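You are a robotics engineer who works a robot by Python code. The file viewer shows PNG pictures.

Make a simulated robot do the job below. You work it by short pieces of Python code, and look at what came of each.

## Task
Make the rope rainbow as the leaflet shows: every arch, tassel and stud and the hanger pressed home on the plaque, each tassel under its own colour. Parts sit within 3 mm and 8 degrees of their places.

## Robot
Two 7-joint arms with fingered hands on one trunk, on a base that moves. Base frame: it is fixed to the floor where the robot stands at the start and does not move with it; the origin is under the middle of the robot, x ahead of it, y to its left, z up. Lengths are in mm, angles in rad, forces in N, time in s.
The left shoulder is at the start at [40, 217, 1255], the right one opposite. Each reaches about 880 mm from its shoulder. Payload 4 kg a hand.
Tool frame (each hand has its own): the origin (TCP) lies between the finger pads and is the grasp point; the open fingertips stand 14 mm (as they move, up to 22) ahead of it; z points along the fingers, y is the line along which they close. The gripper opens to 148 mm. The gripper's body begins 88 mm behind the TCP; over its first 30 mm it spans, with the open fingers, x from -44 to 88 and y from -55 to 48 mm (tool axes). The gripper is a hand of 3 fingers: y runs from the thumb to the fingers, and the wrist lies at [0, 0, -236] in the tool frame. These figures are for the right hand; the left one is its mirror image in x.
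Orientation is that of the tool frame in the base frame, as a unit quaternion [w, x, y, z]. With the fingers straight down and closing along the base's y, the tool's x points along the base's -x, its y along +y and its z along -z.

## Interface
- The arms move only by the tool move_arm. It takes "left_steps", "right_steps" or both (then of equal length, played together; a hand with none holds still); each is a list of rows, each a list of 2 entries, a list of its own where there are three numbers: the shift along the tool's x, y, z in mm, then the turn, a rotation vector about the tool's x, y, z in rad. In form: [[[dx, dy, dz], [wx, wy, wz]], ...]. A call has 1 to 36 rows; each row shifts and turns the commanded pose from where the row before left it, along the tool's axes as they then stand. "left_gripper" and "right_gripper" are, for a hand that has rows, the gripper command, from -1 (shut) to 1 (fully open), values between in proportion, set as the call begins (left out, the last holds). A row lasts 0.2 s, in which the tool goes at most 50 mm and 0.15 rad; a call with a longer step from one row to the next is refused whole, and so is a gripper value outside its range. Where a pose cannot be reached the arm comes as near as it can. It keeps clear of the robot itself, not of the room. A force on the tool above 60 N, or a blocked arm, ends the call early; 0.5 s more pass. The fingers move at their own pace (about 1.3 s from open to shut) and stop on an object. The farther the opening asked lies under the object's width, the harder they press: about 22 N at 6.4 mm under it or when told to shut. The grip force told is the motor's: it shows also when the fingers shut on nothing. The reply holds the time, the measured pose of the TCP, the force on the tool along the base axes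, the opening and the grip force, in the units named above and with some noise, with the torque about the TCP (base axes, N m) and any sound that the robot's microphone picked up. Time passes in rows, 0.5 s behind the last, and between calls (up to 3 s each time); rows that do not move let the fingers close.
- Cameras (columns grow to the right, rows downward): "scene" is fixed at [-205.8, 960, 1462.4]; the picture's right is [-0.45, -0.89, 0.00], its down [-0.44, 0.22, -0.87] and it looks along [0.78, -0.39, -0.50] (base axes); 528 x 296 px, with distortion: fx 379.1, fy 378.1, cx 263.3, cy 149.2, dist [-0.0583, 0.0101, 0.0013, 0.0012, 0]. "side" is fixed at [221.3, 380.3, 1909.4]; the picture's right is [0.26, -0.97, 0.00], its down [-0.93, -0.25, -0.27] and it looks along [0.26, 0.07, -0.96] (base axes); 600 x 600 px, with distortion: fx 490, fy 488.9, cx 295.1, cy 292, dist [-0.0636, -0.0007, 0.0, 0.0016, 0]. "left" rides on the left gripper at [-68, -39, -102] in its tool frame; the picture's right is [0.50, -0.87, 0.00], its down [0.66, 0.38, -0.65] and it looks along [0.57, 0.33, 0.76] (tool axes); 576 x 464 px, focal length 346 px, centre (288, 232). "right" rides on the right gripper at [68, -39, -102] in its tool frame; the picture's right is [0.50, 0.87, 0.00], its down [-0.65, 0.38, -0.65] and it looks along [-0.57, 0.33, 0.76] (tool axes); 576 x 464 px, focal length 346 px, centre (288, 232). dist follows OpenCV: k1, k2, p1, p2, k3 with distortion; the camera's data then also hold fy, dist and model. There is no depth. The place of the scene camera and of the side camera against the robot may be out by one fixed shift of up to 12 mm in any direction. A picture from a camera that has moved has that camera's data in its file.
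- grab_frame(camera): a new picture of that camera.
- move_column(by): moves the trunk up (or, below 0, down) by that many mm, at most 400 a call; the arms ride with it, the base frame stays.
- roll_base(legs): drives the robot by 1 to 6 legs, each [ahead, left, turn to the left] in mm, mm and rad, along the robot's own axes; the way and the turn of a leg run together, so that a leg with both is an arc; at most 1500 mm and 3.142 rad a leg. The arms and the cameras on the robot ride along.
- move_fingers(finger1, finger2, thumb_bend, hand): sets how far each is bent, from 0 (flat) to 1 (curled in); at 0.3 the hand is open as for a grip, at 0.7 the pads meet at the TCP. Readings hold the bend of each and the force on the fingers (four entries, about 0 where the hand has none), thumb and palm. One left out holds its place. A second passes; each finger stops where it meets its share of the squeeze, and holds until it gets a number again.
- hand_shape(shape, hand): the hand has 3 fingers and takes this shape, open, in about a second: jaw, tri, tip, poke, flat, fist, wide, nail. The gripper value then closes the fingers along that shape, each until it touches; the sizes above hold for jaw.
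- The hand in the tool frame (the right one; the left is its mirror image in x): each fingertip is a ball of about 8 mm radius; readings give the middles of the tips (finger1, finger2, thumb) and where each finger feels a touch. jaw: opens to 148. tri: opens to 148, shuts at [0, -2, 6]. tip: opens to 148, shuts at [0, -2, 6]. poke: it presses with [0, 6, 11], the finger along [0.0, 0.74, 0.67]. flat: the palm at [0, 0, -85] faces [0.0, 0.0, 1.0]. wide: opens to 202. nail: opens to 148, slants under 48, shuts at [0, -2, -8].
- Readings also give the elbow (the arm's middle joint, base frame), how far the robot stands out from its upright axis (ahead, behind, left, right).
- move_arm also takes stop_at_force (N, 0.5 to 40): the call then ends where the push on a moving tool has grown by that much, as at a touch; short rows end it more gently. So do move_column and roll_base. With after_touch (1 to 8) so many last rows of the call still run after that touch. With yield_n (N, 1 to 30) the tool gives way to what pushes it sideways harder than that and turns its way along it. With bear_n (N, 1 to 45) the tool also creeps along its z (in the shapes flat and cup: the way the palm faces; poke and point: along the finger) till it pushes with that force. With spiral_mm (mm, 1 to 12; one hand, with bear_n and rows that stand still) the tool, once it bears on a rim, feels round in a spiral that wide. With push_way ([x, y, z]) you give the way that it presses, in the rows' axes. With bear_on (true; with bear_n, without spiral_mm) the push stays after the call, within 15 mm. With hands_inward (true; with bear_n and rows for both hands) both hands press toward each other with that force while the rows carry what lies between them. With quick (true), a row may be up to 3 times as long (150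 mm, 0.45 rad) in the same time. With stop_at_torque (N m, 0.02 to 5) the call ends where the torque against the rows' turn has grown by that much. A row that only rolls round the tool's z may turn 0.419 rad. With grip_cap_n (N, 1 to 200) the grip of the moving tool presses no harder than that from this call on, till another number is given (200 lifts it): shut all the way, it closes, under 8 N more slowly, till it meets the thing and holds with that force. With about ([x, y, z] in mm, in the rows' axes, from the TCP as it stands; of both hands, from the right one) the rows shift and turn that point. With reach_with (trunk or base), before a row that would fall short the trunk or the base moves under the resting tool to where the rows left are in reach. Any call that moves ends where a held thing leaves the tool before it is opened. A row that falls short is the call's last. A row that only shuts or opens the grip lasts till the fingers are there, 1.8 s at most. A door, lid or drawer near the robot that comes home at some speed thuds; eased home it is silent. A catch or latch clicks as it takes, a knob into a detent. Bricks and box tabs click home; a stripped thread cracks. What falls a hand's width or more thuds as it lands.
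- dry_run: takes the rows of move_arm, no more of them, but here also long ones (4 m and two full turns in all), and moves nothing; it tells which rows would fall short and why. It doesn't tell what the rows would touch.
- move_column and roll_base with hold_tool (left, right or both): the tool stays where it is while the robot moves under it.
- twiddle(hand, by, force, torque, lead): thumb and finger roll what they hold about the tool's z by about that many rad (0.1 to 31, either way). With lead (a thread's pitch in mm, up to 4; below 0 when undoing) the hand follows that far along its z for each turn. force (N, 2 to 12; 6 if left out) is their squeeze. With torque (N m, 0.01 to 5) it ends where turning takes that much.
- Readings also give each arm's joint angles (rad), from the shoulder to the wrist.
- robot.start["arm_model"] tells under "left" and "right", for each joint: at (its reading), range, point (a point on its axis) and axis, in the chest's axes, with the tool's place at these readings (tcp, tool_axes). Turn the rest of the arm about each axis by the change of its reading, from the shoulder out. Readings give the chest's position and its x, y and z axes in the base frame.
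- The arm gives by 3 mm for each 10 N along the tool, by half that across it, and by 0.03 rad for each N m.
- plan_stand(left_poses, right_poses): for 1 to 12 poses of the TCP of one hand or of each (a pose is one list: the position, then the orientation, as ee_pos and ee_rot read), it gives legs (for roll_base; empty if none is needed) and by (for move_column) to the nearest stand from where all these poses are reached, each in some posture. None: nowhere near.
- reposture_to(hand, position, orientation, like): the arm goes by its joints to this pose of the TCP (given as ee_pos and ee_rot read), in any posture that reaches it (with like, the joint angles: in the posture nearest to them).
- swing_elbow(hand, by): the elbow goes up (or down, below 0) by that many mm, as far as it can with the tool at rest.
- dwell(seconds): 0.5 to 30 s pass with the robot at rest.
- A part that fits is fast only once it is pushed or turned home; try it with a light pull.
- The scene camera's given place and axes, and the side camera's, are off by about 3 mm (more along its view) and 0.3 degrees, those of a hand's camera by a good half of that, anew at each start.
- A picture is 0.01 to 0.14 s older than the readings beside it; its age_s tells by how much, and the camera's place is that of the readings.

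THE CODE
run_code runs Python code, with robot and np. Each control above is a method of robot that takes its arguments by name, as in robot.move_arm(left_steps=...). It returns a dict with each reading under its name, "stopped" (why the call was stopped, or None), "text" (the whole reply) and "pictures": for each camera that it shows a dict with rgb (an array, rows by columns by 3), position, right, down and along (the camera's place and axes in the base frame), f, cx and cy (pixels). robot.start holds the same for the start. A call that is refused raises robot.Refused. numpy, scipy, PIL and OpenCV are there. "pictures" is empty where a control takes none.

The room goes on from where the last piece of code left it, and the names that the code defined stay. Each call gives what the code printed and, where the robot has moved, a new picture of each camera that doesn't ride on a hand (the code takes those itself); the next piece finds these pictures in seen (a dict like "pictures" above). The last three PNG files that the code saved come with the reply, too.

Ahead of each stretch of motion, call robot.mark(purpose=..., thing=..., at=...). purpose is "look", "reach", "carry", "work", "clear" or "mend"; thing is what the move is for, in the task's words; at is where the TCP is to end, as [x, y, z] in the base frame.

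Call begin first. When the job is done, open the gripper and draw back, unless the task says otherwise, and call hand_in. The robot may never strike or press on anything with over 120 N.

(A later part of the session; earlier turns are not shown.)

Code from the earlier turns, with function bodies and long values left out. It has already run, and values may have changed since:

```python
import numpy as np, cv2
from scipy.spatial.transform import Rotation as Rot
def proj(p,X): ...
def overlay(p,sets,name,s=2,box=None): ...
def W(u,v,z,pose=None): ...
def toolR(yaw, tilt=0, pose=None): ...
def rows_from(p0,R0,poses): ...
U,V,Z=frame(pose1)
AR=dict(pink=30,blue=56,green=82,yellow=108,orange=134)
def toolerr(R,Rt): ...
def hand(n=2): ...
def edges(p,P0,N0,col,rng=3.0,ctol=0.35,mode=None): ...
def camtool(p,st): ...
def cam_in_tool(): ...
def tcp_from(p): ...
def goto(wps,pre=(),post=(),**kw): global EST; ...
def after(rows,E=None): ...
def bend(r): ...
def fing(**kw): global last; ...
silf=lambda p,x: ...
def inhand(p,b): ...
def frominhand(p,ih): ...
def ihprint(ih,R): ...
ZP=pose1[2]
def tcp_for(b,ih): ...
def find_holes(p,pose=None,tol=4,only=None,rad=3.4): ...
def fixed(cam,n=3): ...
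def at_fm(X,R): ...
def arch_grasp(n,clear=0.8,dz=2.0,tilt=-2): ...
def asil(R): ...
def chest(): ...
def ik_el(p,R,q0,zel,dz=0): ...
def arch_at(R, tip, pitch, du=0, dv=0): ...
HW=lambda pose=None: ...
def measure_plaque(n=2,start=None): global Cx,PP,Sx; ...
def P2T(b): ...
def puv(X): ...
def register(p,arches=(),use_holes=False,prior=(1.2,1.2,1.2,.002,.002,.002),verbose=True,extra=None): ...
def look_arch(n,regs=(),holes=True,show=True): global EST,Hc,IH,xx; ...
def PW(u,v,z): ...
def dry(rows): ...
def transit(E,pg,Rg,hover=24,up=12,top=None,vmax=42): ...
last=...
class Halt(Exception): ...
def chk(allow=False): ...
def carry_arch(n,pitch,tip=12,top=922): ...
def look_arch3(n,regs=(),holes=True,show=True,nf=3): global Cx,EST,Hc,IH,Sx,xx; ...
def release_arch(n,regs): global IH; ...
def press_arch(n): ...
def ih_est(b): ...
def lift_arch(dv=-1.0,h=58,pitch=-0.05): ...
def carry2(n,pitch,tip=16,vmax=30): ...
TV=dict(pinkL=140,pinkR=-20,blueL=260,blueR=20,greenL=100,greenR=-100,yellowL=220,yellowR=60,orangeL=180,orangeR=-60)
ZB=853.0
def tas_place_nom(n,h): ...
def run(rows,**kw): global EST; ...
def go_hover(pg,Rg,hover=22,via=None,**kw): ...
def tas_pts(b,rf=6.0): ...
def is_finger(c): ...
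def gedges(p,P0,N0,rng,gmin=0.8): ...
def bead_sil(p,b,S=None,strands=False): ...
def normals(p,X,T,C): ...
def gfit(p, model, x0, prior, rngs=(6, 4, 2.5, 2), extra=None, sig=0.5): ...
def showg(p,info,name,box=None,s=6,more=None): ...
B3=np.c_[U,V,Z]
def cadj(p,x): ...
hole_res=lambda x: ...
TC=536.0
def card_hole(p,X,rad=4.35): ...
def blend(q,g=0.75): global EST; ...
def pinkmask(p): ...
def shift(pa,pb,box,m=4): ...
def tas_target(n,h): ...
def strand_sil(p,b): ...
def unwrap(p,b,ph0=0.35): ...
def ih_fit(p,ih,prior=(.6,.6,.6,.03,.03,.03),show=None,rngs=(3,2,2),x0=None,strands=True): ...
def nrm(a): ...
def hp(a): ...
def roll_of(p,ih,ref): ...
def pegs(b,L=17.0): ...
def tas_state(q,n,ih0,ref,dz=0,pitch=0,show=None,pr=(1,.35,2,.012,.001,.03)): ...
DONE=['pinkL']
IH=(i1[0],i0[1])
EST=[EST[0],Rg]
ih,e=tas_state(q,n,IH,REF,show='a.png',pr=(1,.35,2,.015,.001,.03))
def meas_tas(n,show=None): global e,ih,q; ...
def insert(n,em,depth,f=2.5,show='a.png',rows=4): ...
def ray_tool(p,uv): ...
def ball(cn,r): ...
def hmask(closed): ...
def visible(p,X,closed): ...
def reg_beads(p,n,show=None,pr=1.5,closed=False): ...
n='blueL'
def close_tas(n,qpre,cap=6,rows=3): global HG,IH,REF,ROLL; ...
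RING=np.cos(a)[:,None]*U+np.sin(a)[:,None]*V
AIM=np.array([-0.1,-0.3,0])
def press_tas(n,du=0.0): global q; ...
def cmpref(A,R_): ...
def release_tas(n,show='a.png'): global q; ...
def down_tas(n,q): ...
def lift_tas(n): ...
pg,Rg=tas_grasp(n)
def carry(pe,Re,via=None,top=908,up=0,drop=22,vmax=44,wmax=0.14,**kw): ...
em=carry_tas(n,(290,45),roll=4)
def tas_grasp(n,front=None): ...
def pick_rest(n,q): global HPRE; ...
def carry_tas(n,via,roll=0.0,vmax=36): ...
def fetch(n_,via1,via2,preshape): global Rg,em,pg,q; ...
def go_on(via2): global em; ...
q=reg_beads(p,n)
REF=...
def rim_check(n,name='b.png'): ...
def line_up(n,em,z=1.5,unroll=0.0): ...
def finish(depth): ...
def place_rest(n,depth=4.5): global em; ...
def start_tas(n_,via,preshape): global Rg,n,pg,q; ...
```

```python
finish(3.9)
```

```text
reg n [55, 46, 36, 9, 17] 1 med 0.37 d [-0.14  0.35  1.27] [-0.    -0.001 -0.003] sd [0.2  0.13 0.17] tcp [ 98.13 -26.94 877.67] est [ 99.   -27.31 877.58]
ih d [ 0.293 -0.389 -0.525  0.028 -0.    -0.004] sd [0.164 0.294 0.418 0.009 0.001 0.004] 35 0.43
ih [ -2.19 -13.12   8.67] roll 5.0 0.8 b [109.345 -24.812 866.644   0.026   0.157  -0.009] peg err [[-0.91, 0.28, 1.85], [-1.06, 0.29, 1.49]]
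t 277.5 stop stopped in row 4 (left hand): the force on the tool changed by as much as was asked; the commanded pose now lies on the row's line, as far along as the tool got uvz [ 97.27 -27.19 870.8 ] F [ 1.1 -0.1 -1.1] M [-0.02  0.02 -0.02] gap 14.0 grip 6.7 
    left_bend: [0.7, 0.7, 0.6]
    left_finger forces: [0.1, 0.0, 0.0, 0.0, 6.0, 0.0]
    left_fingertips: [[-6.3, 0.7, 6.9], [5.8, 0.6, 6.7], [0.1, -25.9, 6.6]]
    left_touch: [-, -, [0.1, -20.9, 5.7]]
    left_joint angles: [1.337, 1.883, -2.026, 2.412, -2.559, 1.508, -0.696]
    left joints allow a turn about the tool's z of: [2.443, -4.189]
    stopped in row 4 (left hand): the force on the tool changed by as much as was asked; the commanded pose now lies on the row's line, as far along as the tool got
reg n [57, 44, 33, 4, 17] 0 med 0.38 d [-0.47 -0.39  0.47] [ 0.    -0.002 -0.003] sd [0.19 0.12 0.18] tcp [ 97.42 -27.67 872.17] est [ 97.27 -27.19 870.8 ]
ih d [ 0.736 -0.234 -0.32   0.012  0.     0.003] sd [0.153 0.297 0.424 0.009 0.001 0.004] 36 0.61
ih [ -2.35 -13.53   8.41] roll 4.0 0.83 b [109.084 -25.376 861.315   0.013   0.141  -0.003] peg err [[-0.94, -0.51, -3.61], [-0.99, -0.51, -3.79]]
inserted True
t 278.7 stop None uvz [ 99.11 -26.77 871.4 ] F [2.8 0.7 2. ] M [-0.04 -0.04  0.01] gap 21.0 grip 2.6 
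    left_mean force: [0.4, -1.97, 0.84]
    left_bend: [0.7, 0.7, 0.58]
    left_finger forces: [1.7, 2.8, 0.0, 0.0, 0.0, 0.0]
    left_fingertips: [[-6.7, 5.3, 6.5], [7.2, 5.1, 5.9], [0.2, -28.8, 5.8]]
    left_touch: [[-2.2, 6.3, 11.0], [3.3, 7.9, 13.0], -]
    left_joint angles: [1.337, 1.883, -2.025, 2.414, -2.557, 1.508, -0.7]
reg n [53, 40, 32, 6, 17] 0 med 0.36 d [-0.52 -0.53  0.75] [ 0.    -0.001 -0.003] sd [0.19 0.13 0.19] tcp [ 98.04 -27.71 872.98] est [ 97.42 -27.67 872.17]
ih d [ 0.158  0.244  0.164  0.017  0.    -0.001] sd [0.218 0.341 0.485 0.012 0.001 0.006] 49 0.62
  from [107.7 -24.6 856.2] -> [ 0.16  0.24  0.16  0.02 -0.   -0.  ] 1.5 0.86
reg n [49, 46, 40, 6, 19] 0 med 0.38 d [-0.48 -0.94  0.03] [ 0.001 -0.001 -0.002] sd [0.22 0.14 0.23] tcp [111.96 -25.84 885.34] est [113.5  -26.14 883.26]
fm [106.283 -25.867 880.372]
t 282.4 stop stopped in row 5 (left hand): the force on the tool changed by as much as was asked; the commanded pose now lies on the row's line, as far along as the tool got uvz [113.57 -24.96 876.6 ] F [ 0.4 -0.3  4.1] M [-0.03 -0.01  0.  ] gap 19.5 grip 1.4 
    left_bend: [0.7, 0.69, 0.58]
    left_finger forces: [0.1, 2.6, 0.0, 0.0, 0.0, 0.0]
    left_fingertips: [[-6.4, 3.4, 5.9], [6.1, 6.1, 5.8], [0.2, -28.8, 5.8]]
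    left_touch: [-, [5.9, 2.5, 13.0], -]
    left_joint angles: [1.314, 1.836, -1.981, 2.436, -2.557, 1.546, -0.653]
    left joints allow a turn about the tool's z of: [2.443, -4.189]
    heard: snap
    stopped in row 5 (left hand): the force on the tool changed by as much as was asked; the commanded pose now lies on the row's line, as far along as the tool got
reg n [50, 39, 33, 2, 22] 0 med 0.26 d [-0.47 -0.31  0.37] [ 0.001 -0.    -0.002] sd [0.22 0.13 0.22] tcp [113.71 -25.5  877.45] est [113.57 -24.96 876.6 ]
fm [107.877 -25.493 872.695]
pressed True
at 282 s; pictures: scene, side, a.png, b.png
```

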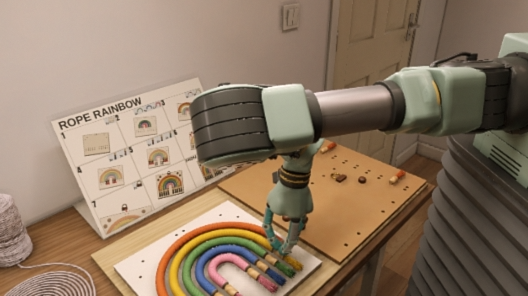

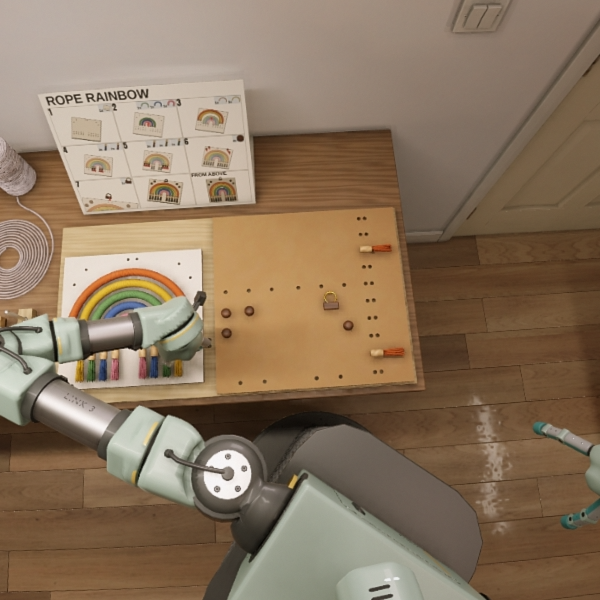

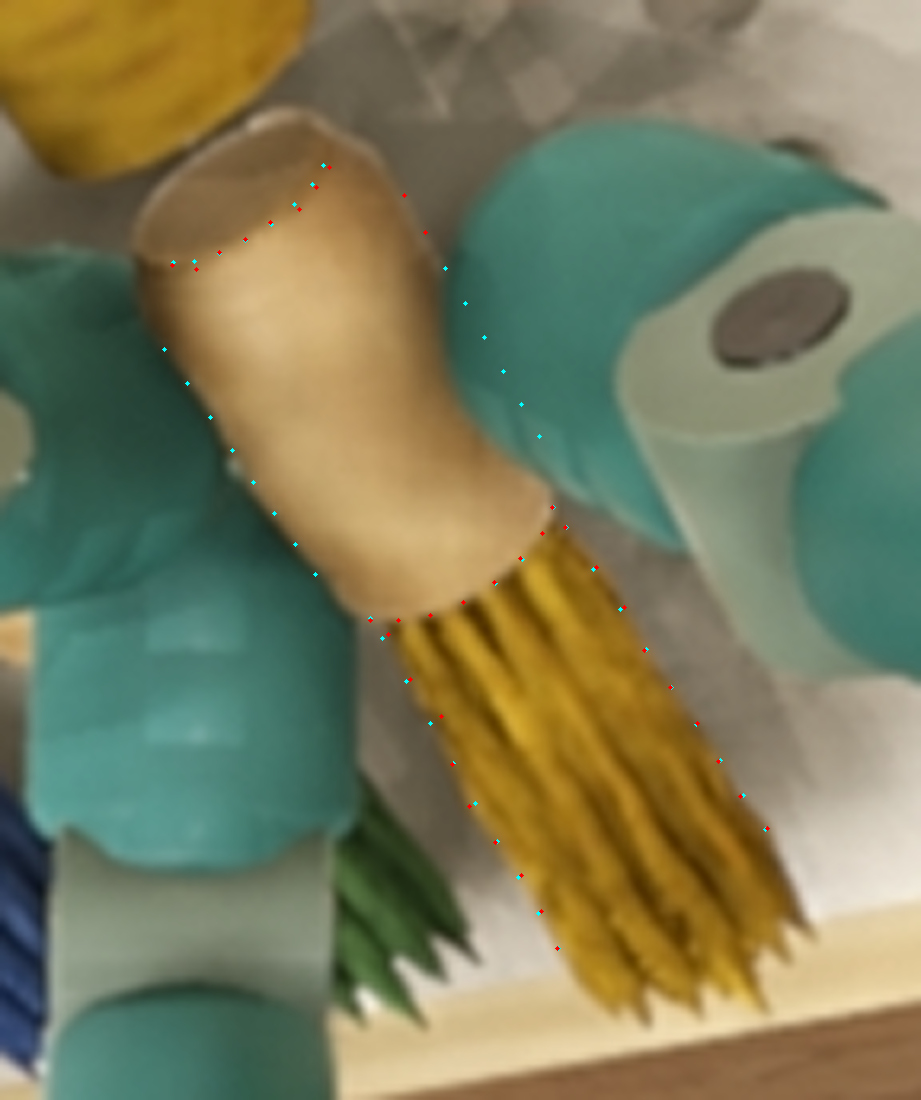

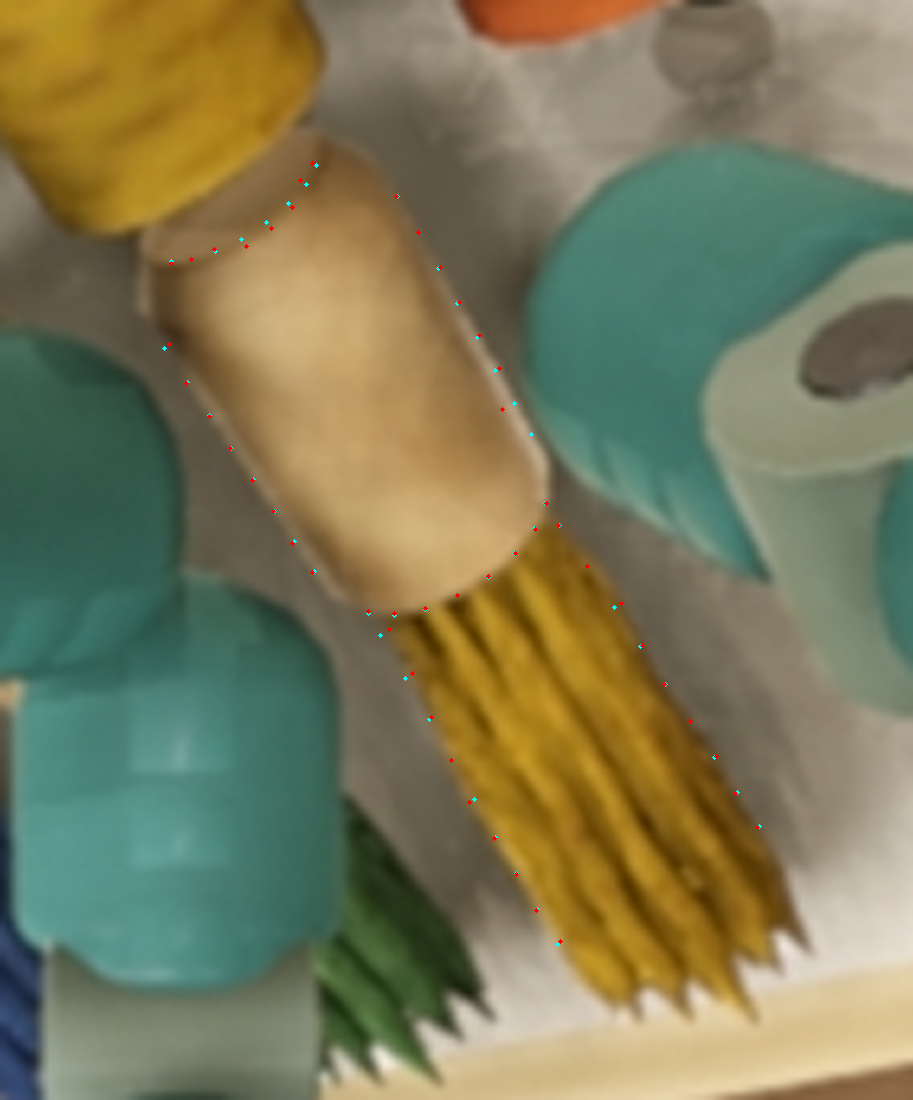

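```python
fetch('orangeL',(280,80),(270,80),True)
```

```text
t 285.6 stop None uvz [540.83 165.48 877.3 ] F [ 0.2 -0.7 -0.1] M [0.02 0.03 0.  ] gap 20.5 grip 0.1 rot [-0.004  0.003  0.004]
    left_bend: [0.69, 0.69, 0.58]
    left_finger forces: [0.0, 0.0, 0.1, 0.0, 0.0, 0.0]
    left_fingertips: [[-7.4, 3.5, 6.1], [6.1, 6.1, 5.8], [0.2, -28.8, 5.8]]
    left_joint angles: [1.339, 0.691, -1.595, 1.546, -2.372, 1.665, 1.049]
    left joints allow a turn about the tool's z of: [4.363, -2.269]
beads [180] holes 5 n 32 med 0.22 d [ 0.32 -0.65  0.9 ] sd [0.25 0.16 0.13] tcp [541.17 164.71 878.41] est [538.8  163.76 881.03]
target [536.04 180.01 853.02   0.     0.     1.58] 32 0.35
beads [180] holes 5 n 27 med 0.18 d [0.1  0.27 0.37] sd [0.21 0.13 0.11] tcp [537.9  166.55 860.48] est [538.8  166.44 859.19]
bead in tool [ -1.92 -12.43   9.08]
t 288.2 stop None uvz [537.99 166.45 859.5 ] F [ 0.6  0.1 -0.3] M [ 0.03 -0.04  0.03] gap 23.2 grip 0.1 
    left_bend: [0.69, 0.69, 0.57]
    left_finger forces: [0.0, 0.1, 0.1, 0.1, 0.0, 0.0]
    left_fingertips: [[-9.1, 5.2, 5.8], [8.4, 5.8, 6.1], [-0.3, -32.2, 5.7]]
    left_joint angles: [1.3, 0.693, -1.592, 1.532, -2.388, 1.623, 1.058]
    left joints allow a turn about the tool's z of: [4.363, -2.269]
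ih d [ 0.022  0.008 -0.044  0.    -0.    -0.006] sd [0.058 0.152 0.221 0.003 0.001 0.002] 48 0.45
t 289.4 stop None uvz [537.93 166.57 859.7 ] F [-0.8 -0.2  0.8] M [ 0.02 -0.01 -0.01] gap 13.9 grip 5.7 
    left_mean force: [-0.39, 0.15, 1.15]
    left_bend: [0.7, 0.7, 0.61]
    left_finger forces: [0.0, 0.0, 0.0, 0.0, 5.4, 0.1]
    left_fingertips: [[-5.5, 3.0, 7.0], [5.6, 1.8, 7.8], [0.0, -24.9, 6.2]]
    left_touch: [-, -, [0.1, -20.5, 7.9]]
    left_joint angles: [1.3, 0.695, -1.592, 1.532, -2.388, 1.623, 1.058]
    left joints allow a turn about the tool's z of: [4.363, -2.269]
ih d [-0.718  0.118 -0.457 -0.    -0.     0.009] sd [0.08  0.18  0.284 0.004 0.001 0.003] 36 0.44
pre [ -1.93 -12.44   9.12] IH [ -2.05 -12.03   9.29] roll -0.5 0.97
ih d [ 0.043 -0.123 -0.399  0.01   0.     0.012] sd [0.087 0.285 0.427 0.008 0.001 0.003] 36 0.59
lifted [ -1.93 -12.02   9.69] -0.5 4.5
plaque n [10, 9] rms 0.08 uv [-0.379  3.885] yaw -0.0004
rows 23
t 295.7 stop None uvz [-148.29  -27.86  882.7 ] F [-0.9  1.   0.2] M [-0.   -0.01 -0.02] gap 14.3 grip 5.1 rot [0.001 0.007 0.004]
    left_bend: [0.7, 0.71, 0.6]
    left_finger forces: [0.0, 0.1, 0.0, 0.1, 2.6, 0.0]
    left_fingertips: [[-6.9, 2.0, 5.8], [5.6, 1.8, 7.8], [0.1, -24.4, 4.5]]
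    left_touch: [-, -, [-0.2, -19.1, 8.6]]
    left_joint angles: [1.321, 2.227, -2.068, 1.473, -1.4, 1.121, -2.222]
    left joints allow a turn about the tool's z of: [0.698, -6.283]
reg n [4, 11, 9, 23] 1 med 0.26 d [0.55 0.89 1.22] [0.001 0.    0.   ] sd [0.29 0.27 0.28] tcp [-148.16  -27.71  883.25] est [-146.35  -26.66  882.22]
ih d [ 0.53  -0.03  -2.783  0.002  0.     0.007] sd [0.095 0.292 0.447 0.01  0.001 0.003] 36 0.46
ih [ -2.04 -12.21  12.11] roll 8.0 0.83 b [-134.112  -25.56   873.344    0.003    0.095    0.01 ] peg err [[-1.41, -0.95, 8.27], [-1.26, -0.95, 8.21]]
at 296 s; pictures: scene, side, a.png, b.png
```

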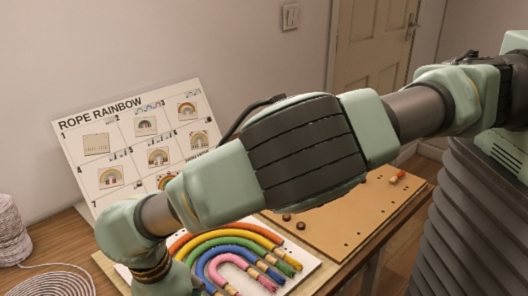

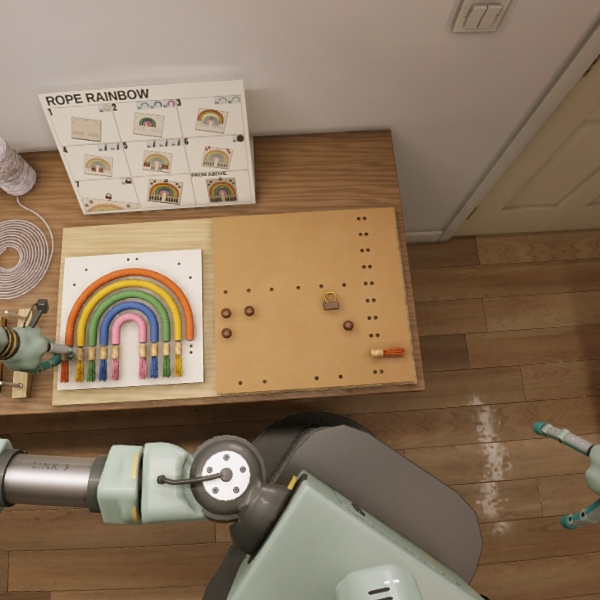

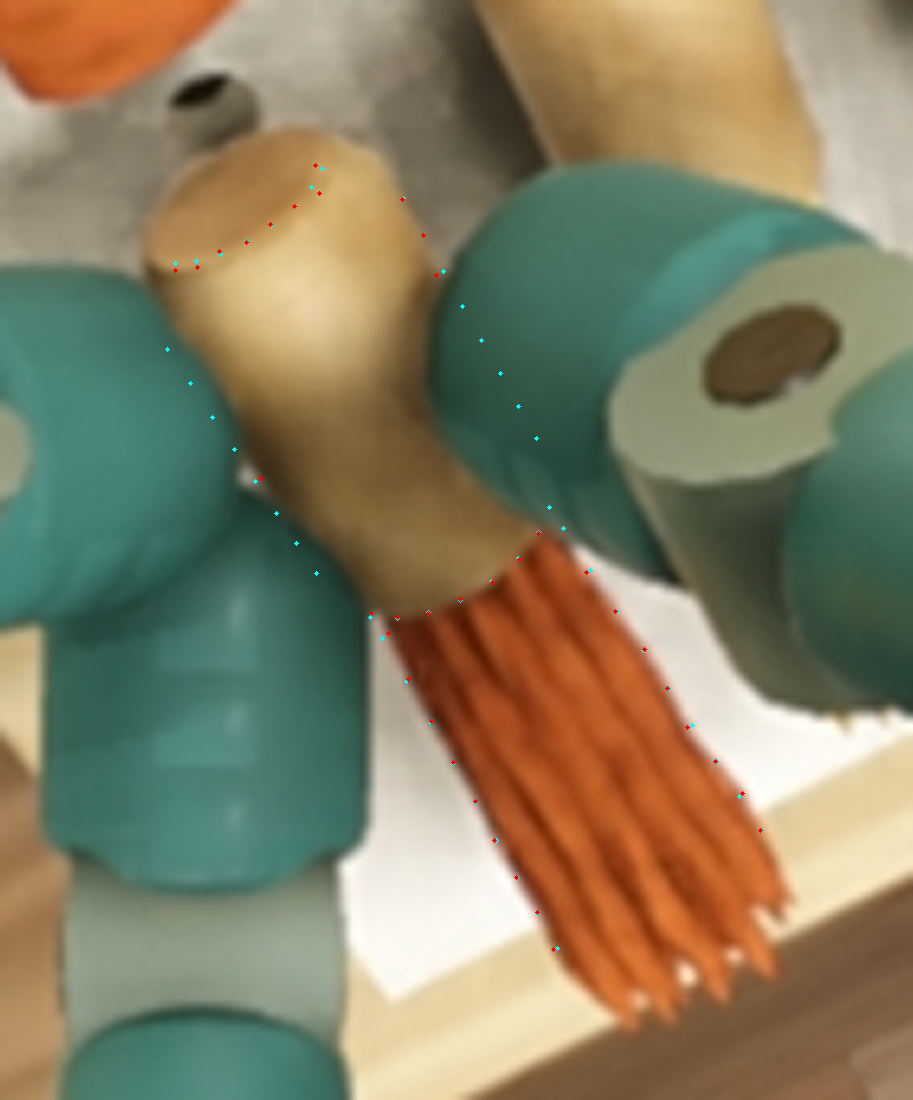

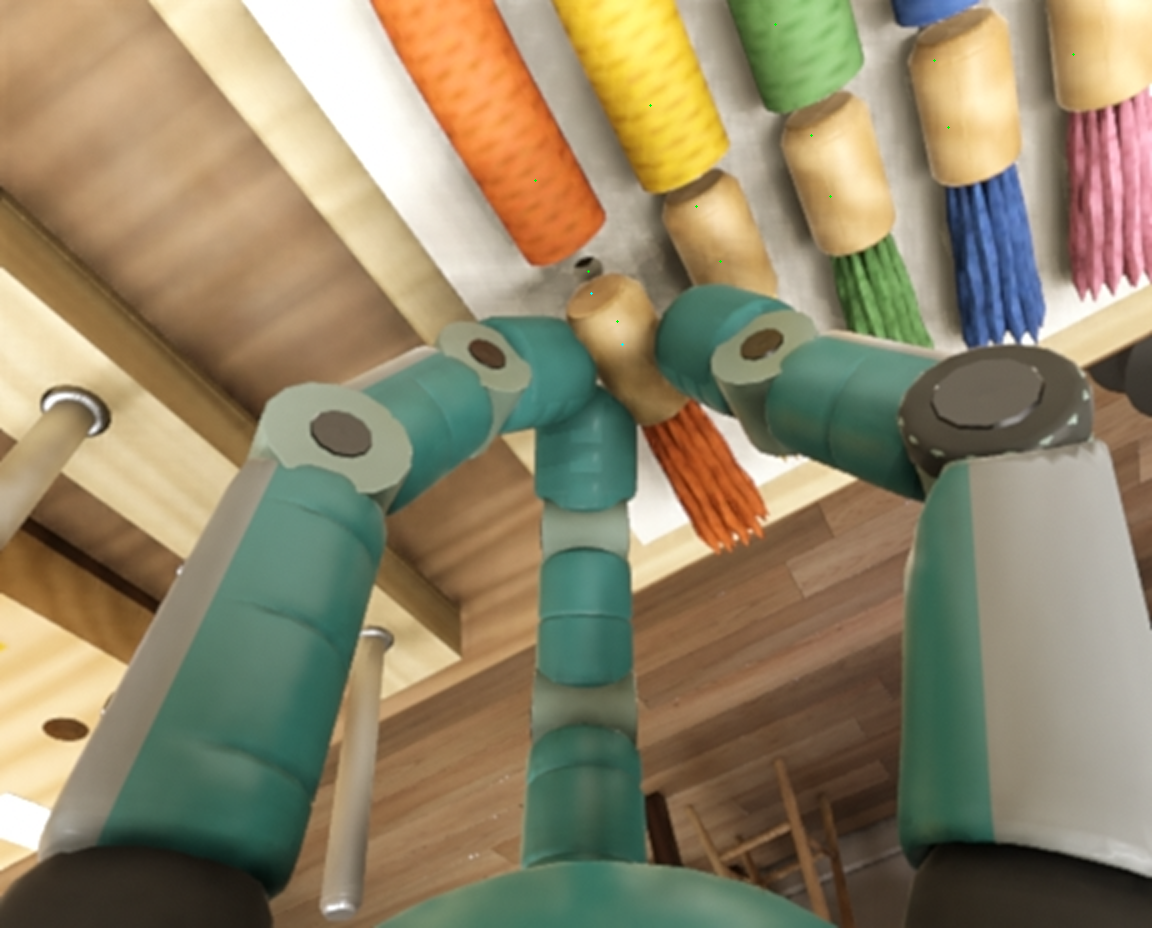

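```python
REG0=register
def register(p,arches=(),use_holes=True,**kw):
    q=REG0(p,arches=arches,use_holes=use_holes,**kw)
    ks=[k for k in DONE if visible(q,bead_sil(q,tas_target(k,0))[0],True).sum()>=24 and np.linalg.norm(W(*tas_target(k,0)[:3])-q['position'])<175]
    if len(ks)<2: return q
    def full(q):
        parts=[bead_sil(q,tas_target(k,0)) for k in ks]; return tuple(np.concatenate([a[i] for a in parts]) for i in range(3))
    keep=visible(q,full(q)[0],True)
    def model(x):
        r=cadj(q,x); return (r,)+tuple(a[keep] for a in full(r))
    x,sd,info=gfit(q,model,np.zeros(6),[.2,.3,.2,.0005,.0005,.0005],rngs=(3,2),sig=1.0); print('  beads',ks,x[:3].round(2),info['med']); return cadj(q,x)
em=meas_tas(n); rim_check(n)
```

```text
reg n [4, 11, 9, 23] 1 med 0.27 d [0.56 0.9  1.21] [0.001 0.    0.   ] sd [0.29 0.27 0.28] tcp [-148.17  -27.7   883.24] est [-148.16  -27.71  883.25]
  beads ['blueL', 'greenL'] [-0.03  0.11 -0.02] 0.21
ih d [ 0.523 -0.004 -2.748  0.001  0.     0.007] sd [0.093 0.29  0.445 0.009 0.001 0.003] 36 0.45
ih [ -2.06 -12.21  12.08] roll 8.0 0.83 b [-134.158  -25.41   873.349    0.003    0.095    0.01 ] peg err [[-1.45, -0.82, 8.27], [-1.3, -0.82, 8.23]]
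blueL [0.06 0.01] 32 0.34
greenL [-0.04  0.01] 32 0.4
yellowL [-0.05  0.09] 20 0.25
at 296 s; pictures: b.png
```

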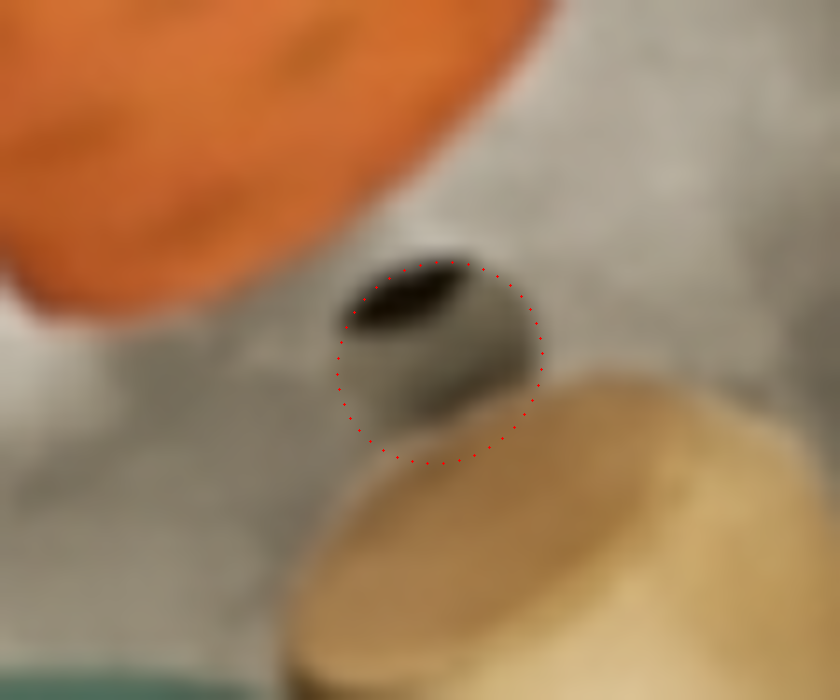

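```python
finish(4.3)
```

```text
reg n [5, 11, 9, 23] 0 med 0.28 d [ 0.35 -0.47  1.16] [-0. -0.  0.] sd [0.28 0.25 0.26] tcp [-146.89  -27.44  877.07] est [-147.05  -27.12  876.47]
  beads ['blueL', 'greenL'] [-0.03  0.07 -0.02] 0.21
ih d [ 0.541  0.014 -2.673  0.001  0.     0.006] sd [0.092 0.289 0.444 0.009 0.001 0.003] 36 0.35
ih [ -2.08 -12.24  12.01] roll 8.0 0.8 b [-132.878  -25.167  867.249    0.004    0.097    0.01 ] peg err [[-0.19, -0.56, 2.18], [-0.05, -0.55, 2.12]]
t 298.4 stop None uvz [-145.16  -27.98  871.  ] F [-0.3 -0.3  0.6] M [ 0.01 -0.    0.05] gap 14.3 grip 4.9 
    left_bend: [0.7, 0.71, 0.6]
    left_finger forces: [0.1, 0.0, 0.0, 0.0, 2.5, 0.0]
    left_fingertips: [[-6.9, 2.0, 5.8], [5.6, 1.8, 7.8], [0.1, -24.4, 4.5]]
    left_touch: [-, -, [0.2, -18.4, 7.8]]
    left_joint angles: [1.344, 2.213, -2.107, 1.468, -1.4, 1.093, -2.206]
    left joints allow a turn about the tool's z of: [0.698, -6.283]
reg n [6, 11, 10, 24] 0 med 0.29 d [-0.15  0.46  1.26] [0.    0.    0.001] sd [0.27 0.24 0.24] tcp [-145.77  -27.33  871.48] est [-147.11  -27.16  870.61]
  beads ['blueL', 'greenL'] [-0.04  0.11 -0.08] 0.26
ih d [ 0.496 -0.006 -2.615  0.001 -0.    -0.001] sd [0.087 0.288 0.444 0.009 0.001 0.003] 36 0.32
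ih [ -2.06 -12.2   11.94] roll 9.0 0.8 b [-131.795  -25.072  861.667    0.002    0.112    0.001] peg err [[0.68, -0.48, -3.39], [0.71, -0.48, -3.42]]
inserted True
t 299.7 stop None uvz [-145.19  -27.76  871.3 ] F [-0.6  0.2 -0.1] M [-0.01  0.   -0.01] gap 16.2 grip 0.1 
    left_mean force: [-0.15, 0.19, 0.13]
    left_bend: [0.7, 0.7, 0.61]
    left_finger forces: [0.0, 0.0, 0.0, 0.1, 0.0, 0.1]
    left_fingertips: [[-6.9, 3.9, 6.8], [7.8, 3.7, 5.6], [0.4, -25.6, 5.7]]
    left_joint angles: [1.344, 2.213, -2.105, 1.468, -1.398, 1.094, -2.208]
reg n [6, 11, 12, 24] 0 med 0.33 d [-0.22  0.47  1.32] [-0.  0.  0.] sd [0.27 0.24 0.24] tcp [-145.8   -27.02  871.74] est [-145.81  -27.22  871.4 ]
  beads ['blueL', 'greenL'] [-0.03  0.12 -0.08] 0.26
ih d [ 0.361  0.209  0.156 -0.001  0.     0.007] sd [0.075 0.397 0.622 0.014 0.001 0.003] 41 0.57
  from [-134.4  -24.6  856.2] -> [ 0.36  0.21  0.16 -0.    0.    0.01] -1.5 0.89
reg n [9, 15, 13, 26] 0 med 0.37 d [0.1  0.51 1.16] [ 0.    -0.     0.001] sd [0.28 0.27 0.2 ] tcp [-131.41  -26.03  884.85] est [-130.64  -25.99  885.03]
  beads ['pinkL', 'blueL', 'greenL'] [ 0.    0.08 -0.04] 0.18
fm [-135.093  -26.014  878.307]
t 302.6 stop stopped in row 5 (left hand): the force on the tool changed by as much as was asked; the commanded pose now lies on the row's line, as far along as the tool got uvz [-130.1   -26.59  877.7 ] F [-2.1 -0.6  4.2] M [-0.02  0.03 -0.01] gap 15.4 grip 3.0 
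    left_bend: [0.7, 0.7, 0.6]
    left_finger forces: [3.5, 2.4, 0.0, 0.0, 0.0, 0.0]
    left_fingertips: [[-6.2, 4.3, 6.2], [7.8, 3.7, 5.6], [0.4, -25.6, 5.7]]
    left_touch: [[-2.1, 6.1, 13.4], [3.2, 5.5, 11.3], -]
    left_joint angles: [1.3, 2.222, -2.068, 1.541, -1.412, 1.068, -2.136]
    left joints allow a turn about the tool's z of: [0.873, -6.283]
    heard: snap
    stopped in row 5 (left hand): the force on the tool changed by as much as was asked; the commanded pose now lies on the row's line, as far along as the tool got
reg n [9, 15, 14, 24] 0 med 0.28 d [-0.13 -0.46  0.39] [-0.     0.     0.001] sd [0.27 0.26 0.18] tcp [-131.09  -26.2   879.14] est [-130.1   -26.59  877.7 ]
  beads ['pinkL', 'blueL'] [0.02 0.04 0.  ] 0.14
fm [-134.852  -26.213  872.633]
pressed True
at 303 s; pictures: scene, side, a.png, b.png
```

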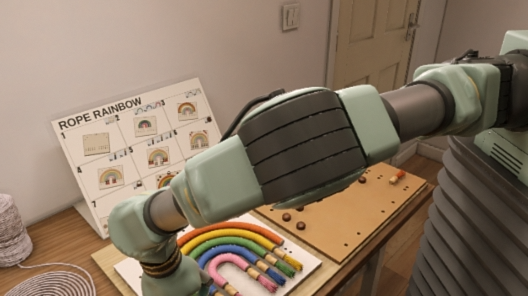

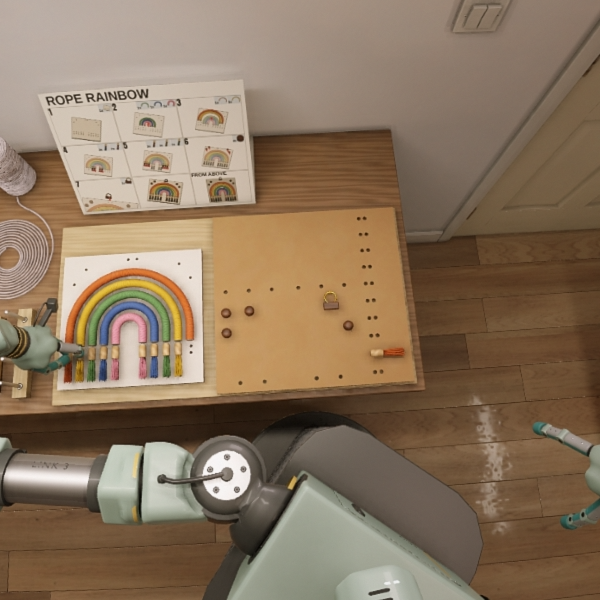

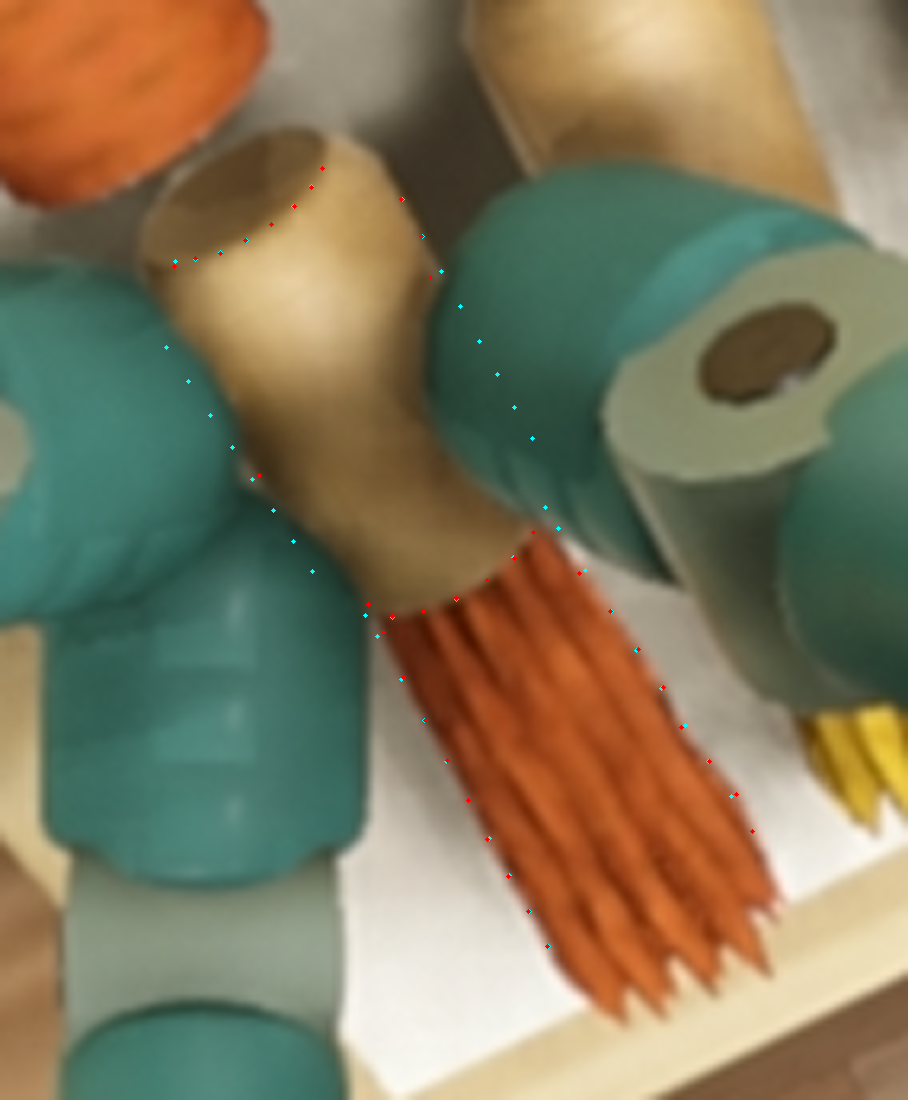

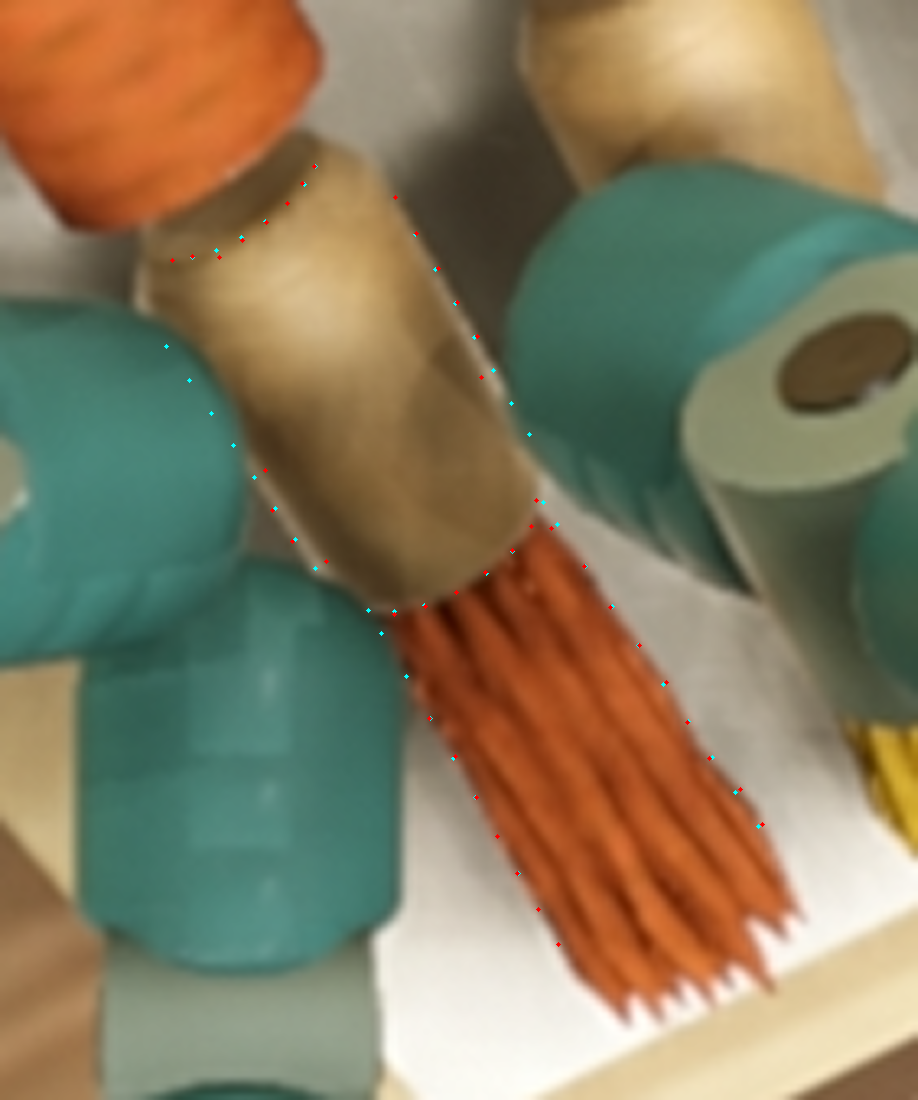

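```python
def long_rows(wps,step=60):
    p0,R0=EST; poses=[]; 
    for p1,R1 in wps:
        k=max(1,int(np.ceil(np.linalg.norm(p1-p0)/150))); rv=Rot.from_matrix(R0.T@R1).as_rotvec()
        poses+=[(p0+(p1-p0)*i/k,R0@Rot.from_rotvec(rv*i/k).as_matrix()) for i in range(1,k+1)]; p0,R0=p1,R1
    return rows_from(EST[0],EST[1],poses)
pg_,Rg_=tas_grasp('orangeR'); R_=toolR(180,-11)
wp=[(W(-100,-20,905),EST[1]),(W(270,50,908),toolR(235,0)),(pg_+[0,0,30],Rg_),(pg_,Rg_),(pg_+[0,0,40],Rg_),(W(300,45,908),toolR(220,-9)),(W(124,-27,900),R_),(W(124,-27,870),R_),(W(141,-26,884),R_),(W(141,-26,874),R_)]
print(robot.dry_run(left_steps=long_rows(wp))['text'][:400])
```

```text
every row is in reach
left fingertips at the last pose, as now bent (base frame): [[324.0, 633.0, 869.0], [311.0, 629.0, 869.0], [328.0, 604.0, 863.0]]
at 303 s; pictures: scene, side
```

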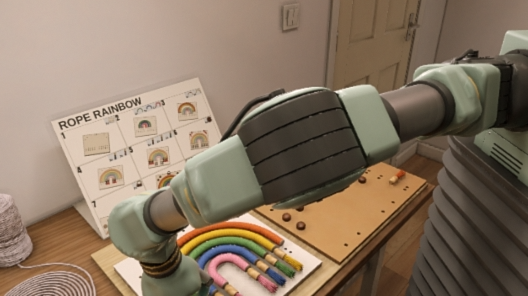

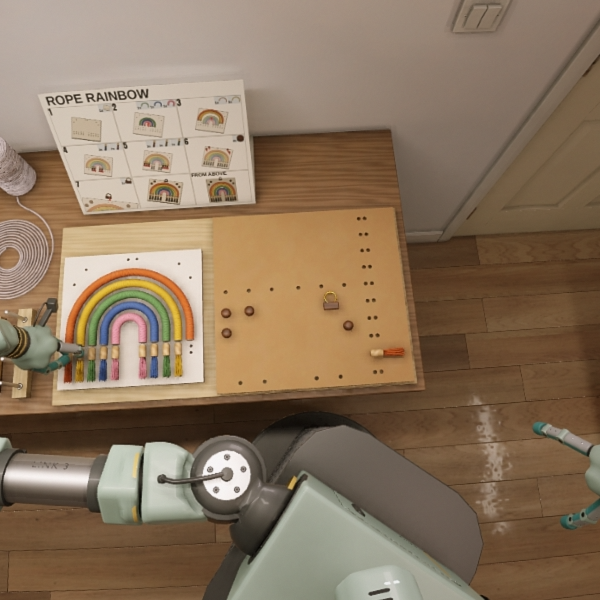

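```python
KEEP=[]
_rb=reg_beads
def reg_beads(p,n,**kw):
    q=_rb(p,n,**kw); KEEP.append(q); return q
def go_on(via2):
    global em
    robot.mark(purpose='carry',thing=n[:-1]+' tassel',at=[float(a) for a in tcp_for(tas_target(n,0),IH)[0]])
    i_=lift_tas(n); p=hand(2); KEEP.append(p); r=np.degrees(roll_of(p,i_,REF)[0])
    if i_[0][2]>9.9 or last['left_finger forces'][4]<2.3: raise Halt('crept')
    em=carry_tas(n,via2,roll=float(np.clip(6.5-r,1,4)),vmax=36)
    overlay(q,[(HW(),(0,255,0)),(pegs(frominhand(q,ih)),(0,255,255))],'b.png',s=2)
fetch('orangeR',(270,50),(300,45),True)
```

```text
(early stop) [-130.282  -25.575  884.1  ]
t 307.9 stop None uvz [537.93 -71.68 883.3 ] F [ 0.7 -0.8  0.7] M [0.01 0.01 0.01] gap 16.1 grip 0.0 rot [ 0.004  0.011 -0.009]
    left_bend: [0.7, 0.7, 0.6]
    left_finger forces: [0.0, 0.0, 0.1, 0.0, 0.1, 0.0]
    left_fingertips: [[-6.4, 4.2, 6.5], [7.8, 3.7, 5.6], [0.4, -25.6, 5.7]]
    left_joint angles: [1.143, 0.606, -1.466, 2.11, -2.457, 1.911, 1.506]
    left joints allow a turn about the tool's z of: [5.061, -1.745]
beads [-60] holes 4 n 29 med 0.23 d [ 2.15 -0.71  1.49] sd [0.25 0.3  0.18] tcp [538.02 -72.88 883.1 ] est [537.8  -68.95 884.32]
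target [535.97 -59.96 853.05  -0.    -0.     1.57] 30 0.25
beads [-60] holes 1 n 26 med 0.4 d [ 1.49 -0.62 -0.14] sd [0.25 0.27 0.29] tcp [537.91 -71.22 863.43] est [538.33 -69.6  860.9 ]
bead in tool [ -1.86 -12.41   8.99]
t 310.7 stop stopped in row 5 (left hand): the force on the tool changed by as much as was asked; the commanded pose now lies on the row's line, as far along as the tool got uvz [538.33 -69.6  860.9 ] F [-0.5  0.8  1.9] M [ 0.03  0.02 -0.03] gap 22.1 grip 0.6 
    left_bend: [0.69, 0.69, 0.58]
    left_finger forces: [0.1, 0.1, 0.1, 0.0, 0.9, 0.0]
    left_fingertips: [[-7.6, 5.5, 6.7], [9.4, 4.9, 6.4], [0.2, -30.8, 5.8]]
    left_touch: [-, -, [-2.3, -33.4, 15.9]]
    left_joint angles: [1.096, 0.618, -1.47, 2.086, -2.487, 1.862, 1.51]
    left joints allow a turn about the tool's z of: [5.061, -1.745]
    stopped in row 5 (left hand): the force on the tool changed by as much as was asked; the commanded pose now lies on the row's line, as far along as the tool got
ih d [ 0.062  0.083  0.131 -0.001 -0.     0.002] sd [0.093 0.15  0.211 0.003 0.001 0.002] 47 0.38
t 311.9 stop None uvz [537.59 -71.14 860.5 ] F [ 0.2 -1.8 -0.3] M [-0.    0.02  0.  ] gap 15.1 grip 6.2 
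    left_mean force: [0.16, 0.1, 0.62]
    left_bend: [0.7, 0.71, 0.61]
    left_finger forces: [0.0, 0.0, 0.0, 0.0, 5.2, 0.0]
    left_fingertips: [[-6.9, 3.2, 5.8], [5.0, 2.7, 6.8], [-0.4, -25.4, 5.1]]
    left_touch: [-, -, [0.1, -19.8, 5.7]]
    left_joint angles: [1.094, 0.618, -1.468, 2.084, -2.485, 1.861, 1.508]
    left joints allow a turn about the tool's z of: [5.061, -1.745]
ih d [-0.35   0.117  0.366 -0.003  0.    -0.003] sd [0.118 0.183 0.271 0.004 0.001 0.003] 34 0.47
pre [ -1.94 -12.45   8.85] IH [ -2.06 -12.41   8.33] roll 0.5 0.98
ih d [ 0.08  -0.079 -0.322 -0.     0.    -0.007] sd [0.155 0.279 0.4   0.008 0.001 0.004] 37 0.45
lifted [ -1.98 -12.53   8.64] 0.5 5.3
plaque n [8, 8] rms 0.09 uv [-0.287  3.876] yaw -0.0003
rows 16
t 317.8 stop None uvz [124.08 -23.91 881.7 ] F [-0.4 -0.5 -0.4] M [-0.   -0.03 -0.01] gap 14.9 grip 5.4 rot [-0.013 -0.001 -0.003]
    left_bend: [0.7, 0.71, 0.61]
    left_finger forces: [0.0, 0.1, 0.0, 0.0, 5.2, 0.1]
    left_fingertips: [[-6.9, 3.2, 5.8], [5.0, 2.7, 6.8], [-0.4, -25.4, 5.1]]
    left_touch: [-, -, [0.3, -19.6, 6.2]]
    left_joint angles: [1.185, 1.813, -1.834, 2.454, -2.512, 1.541, -0.623]
    left joints allow a turn about the tool's z of: [2.443, -4.189]
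reg n [50, 34, 38, 2, 24] 0 med 0.33 d [-0.94 -1.07  0.64] [-0.    -0.    -0.001] sd [0.24 0.14 0.26] tcp [123.66 -25.34 882.76] est [124.3  -26.76 885.71]
ih d [-0.019 -0.174 -0.69   0.005 -0.    -0.009] sd [0.168 0.291 0.405 0.009 0.001 0.005] 37 0.54
ih [ -1.89 -12.47   9.02] roll 0.0 0.82 b [134.224 -23.63  871.543  -0.005   0.068  -0.018] peg err [[-0.52, 0.94, 6.36], [-0.77, 0.95, 6.45]]
at 318 s; pictures: scene, side, a.png, b.png
```

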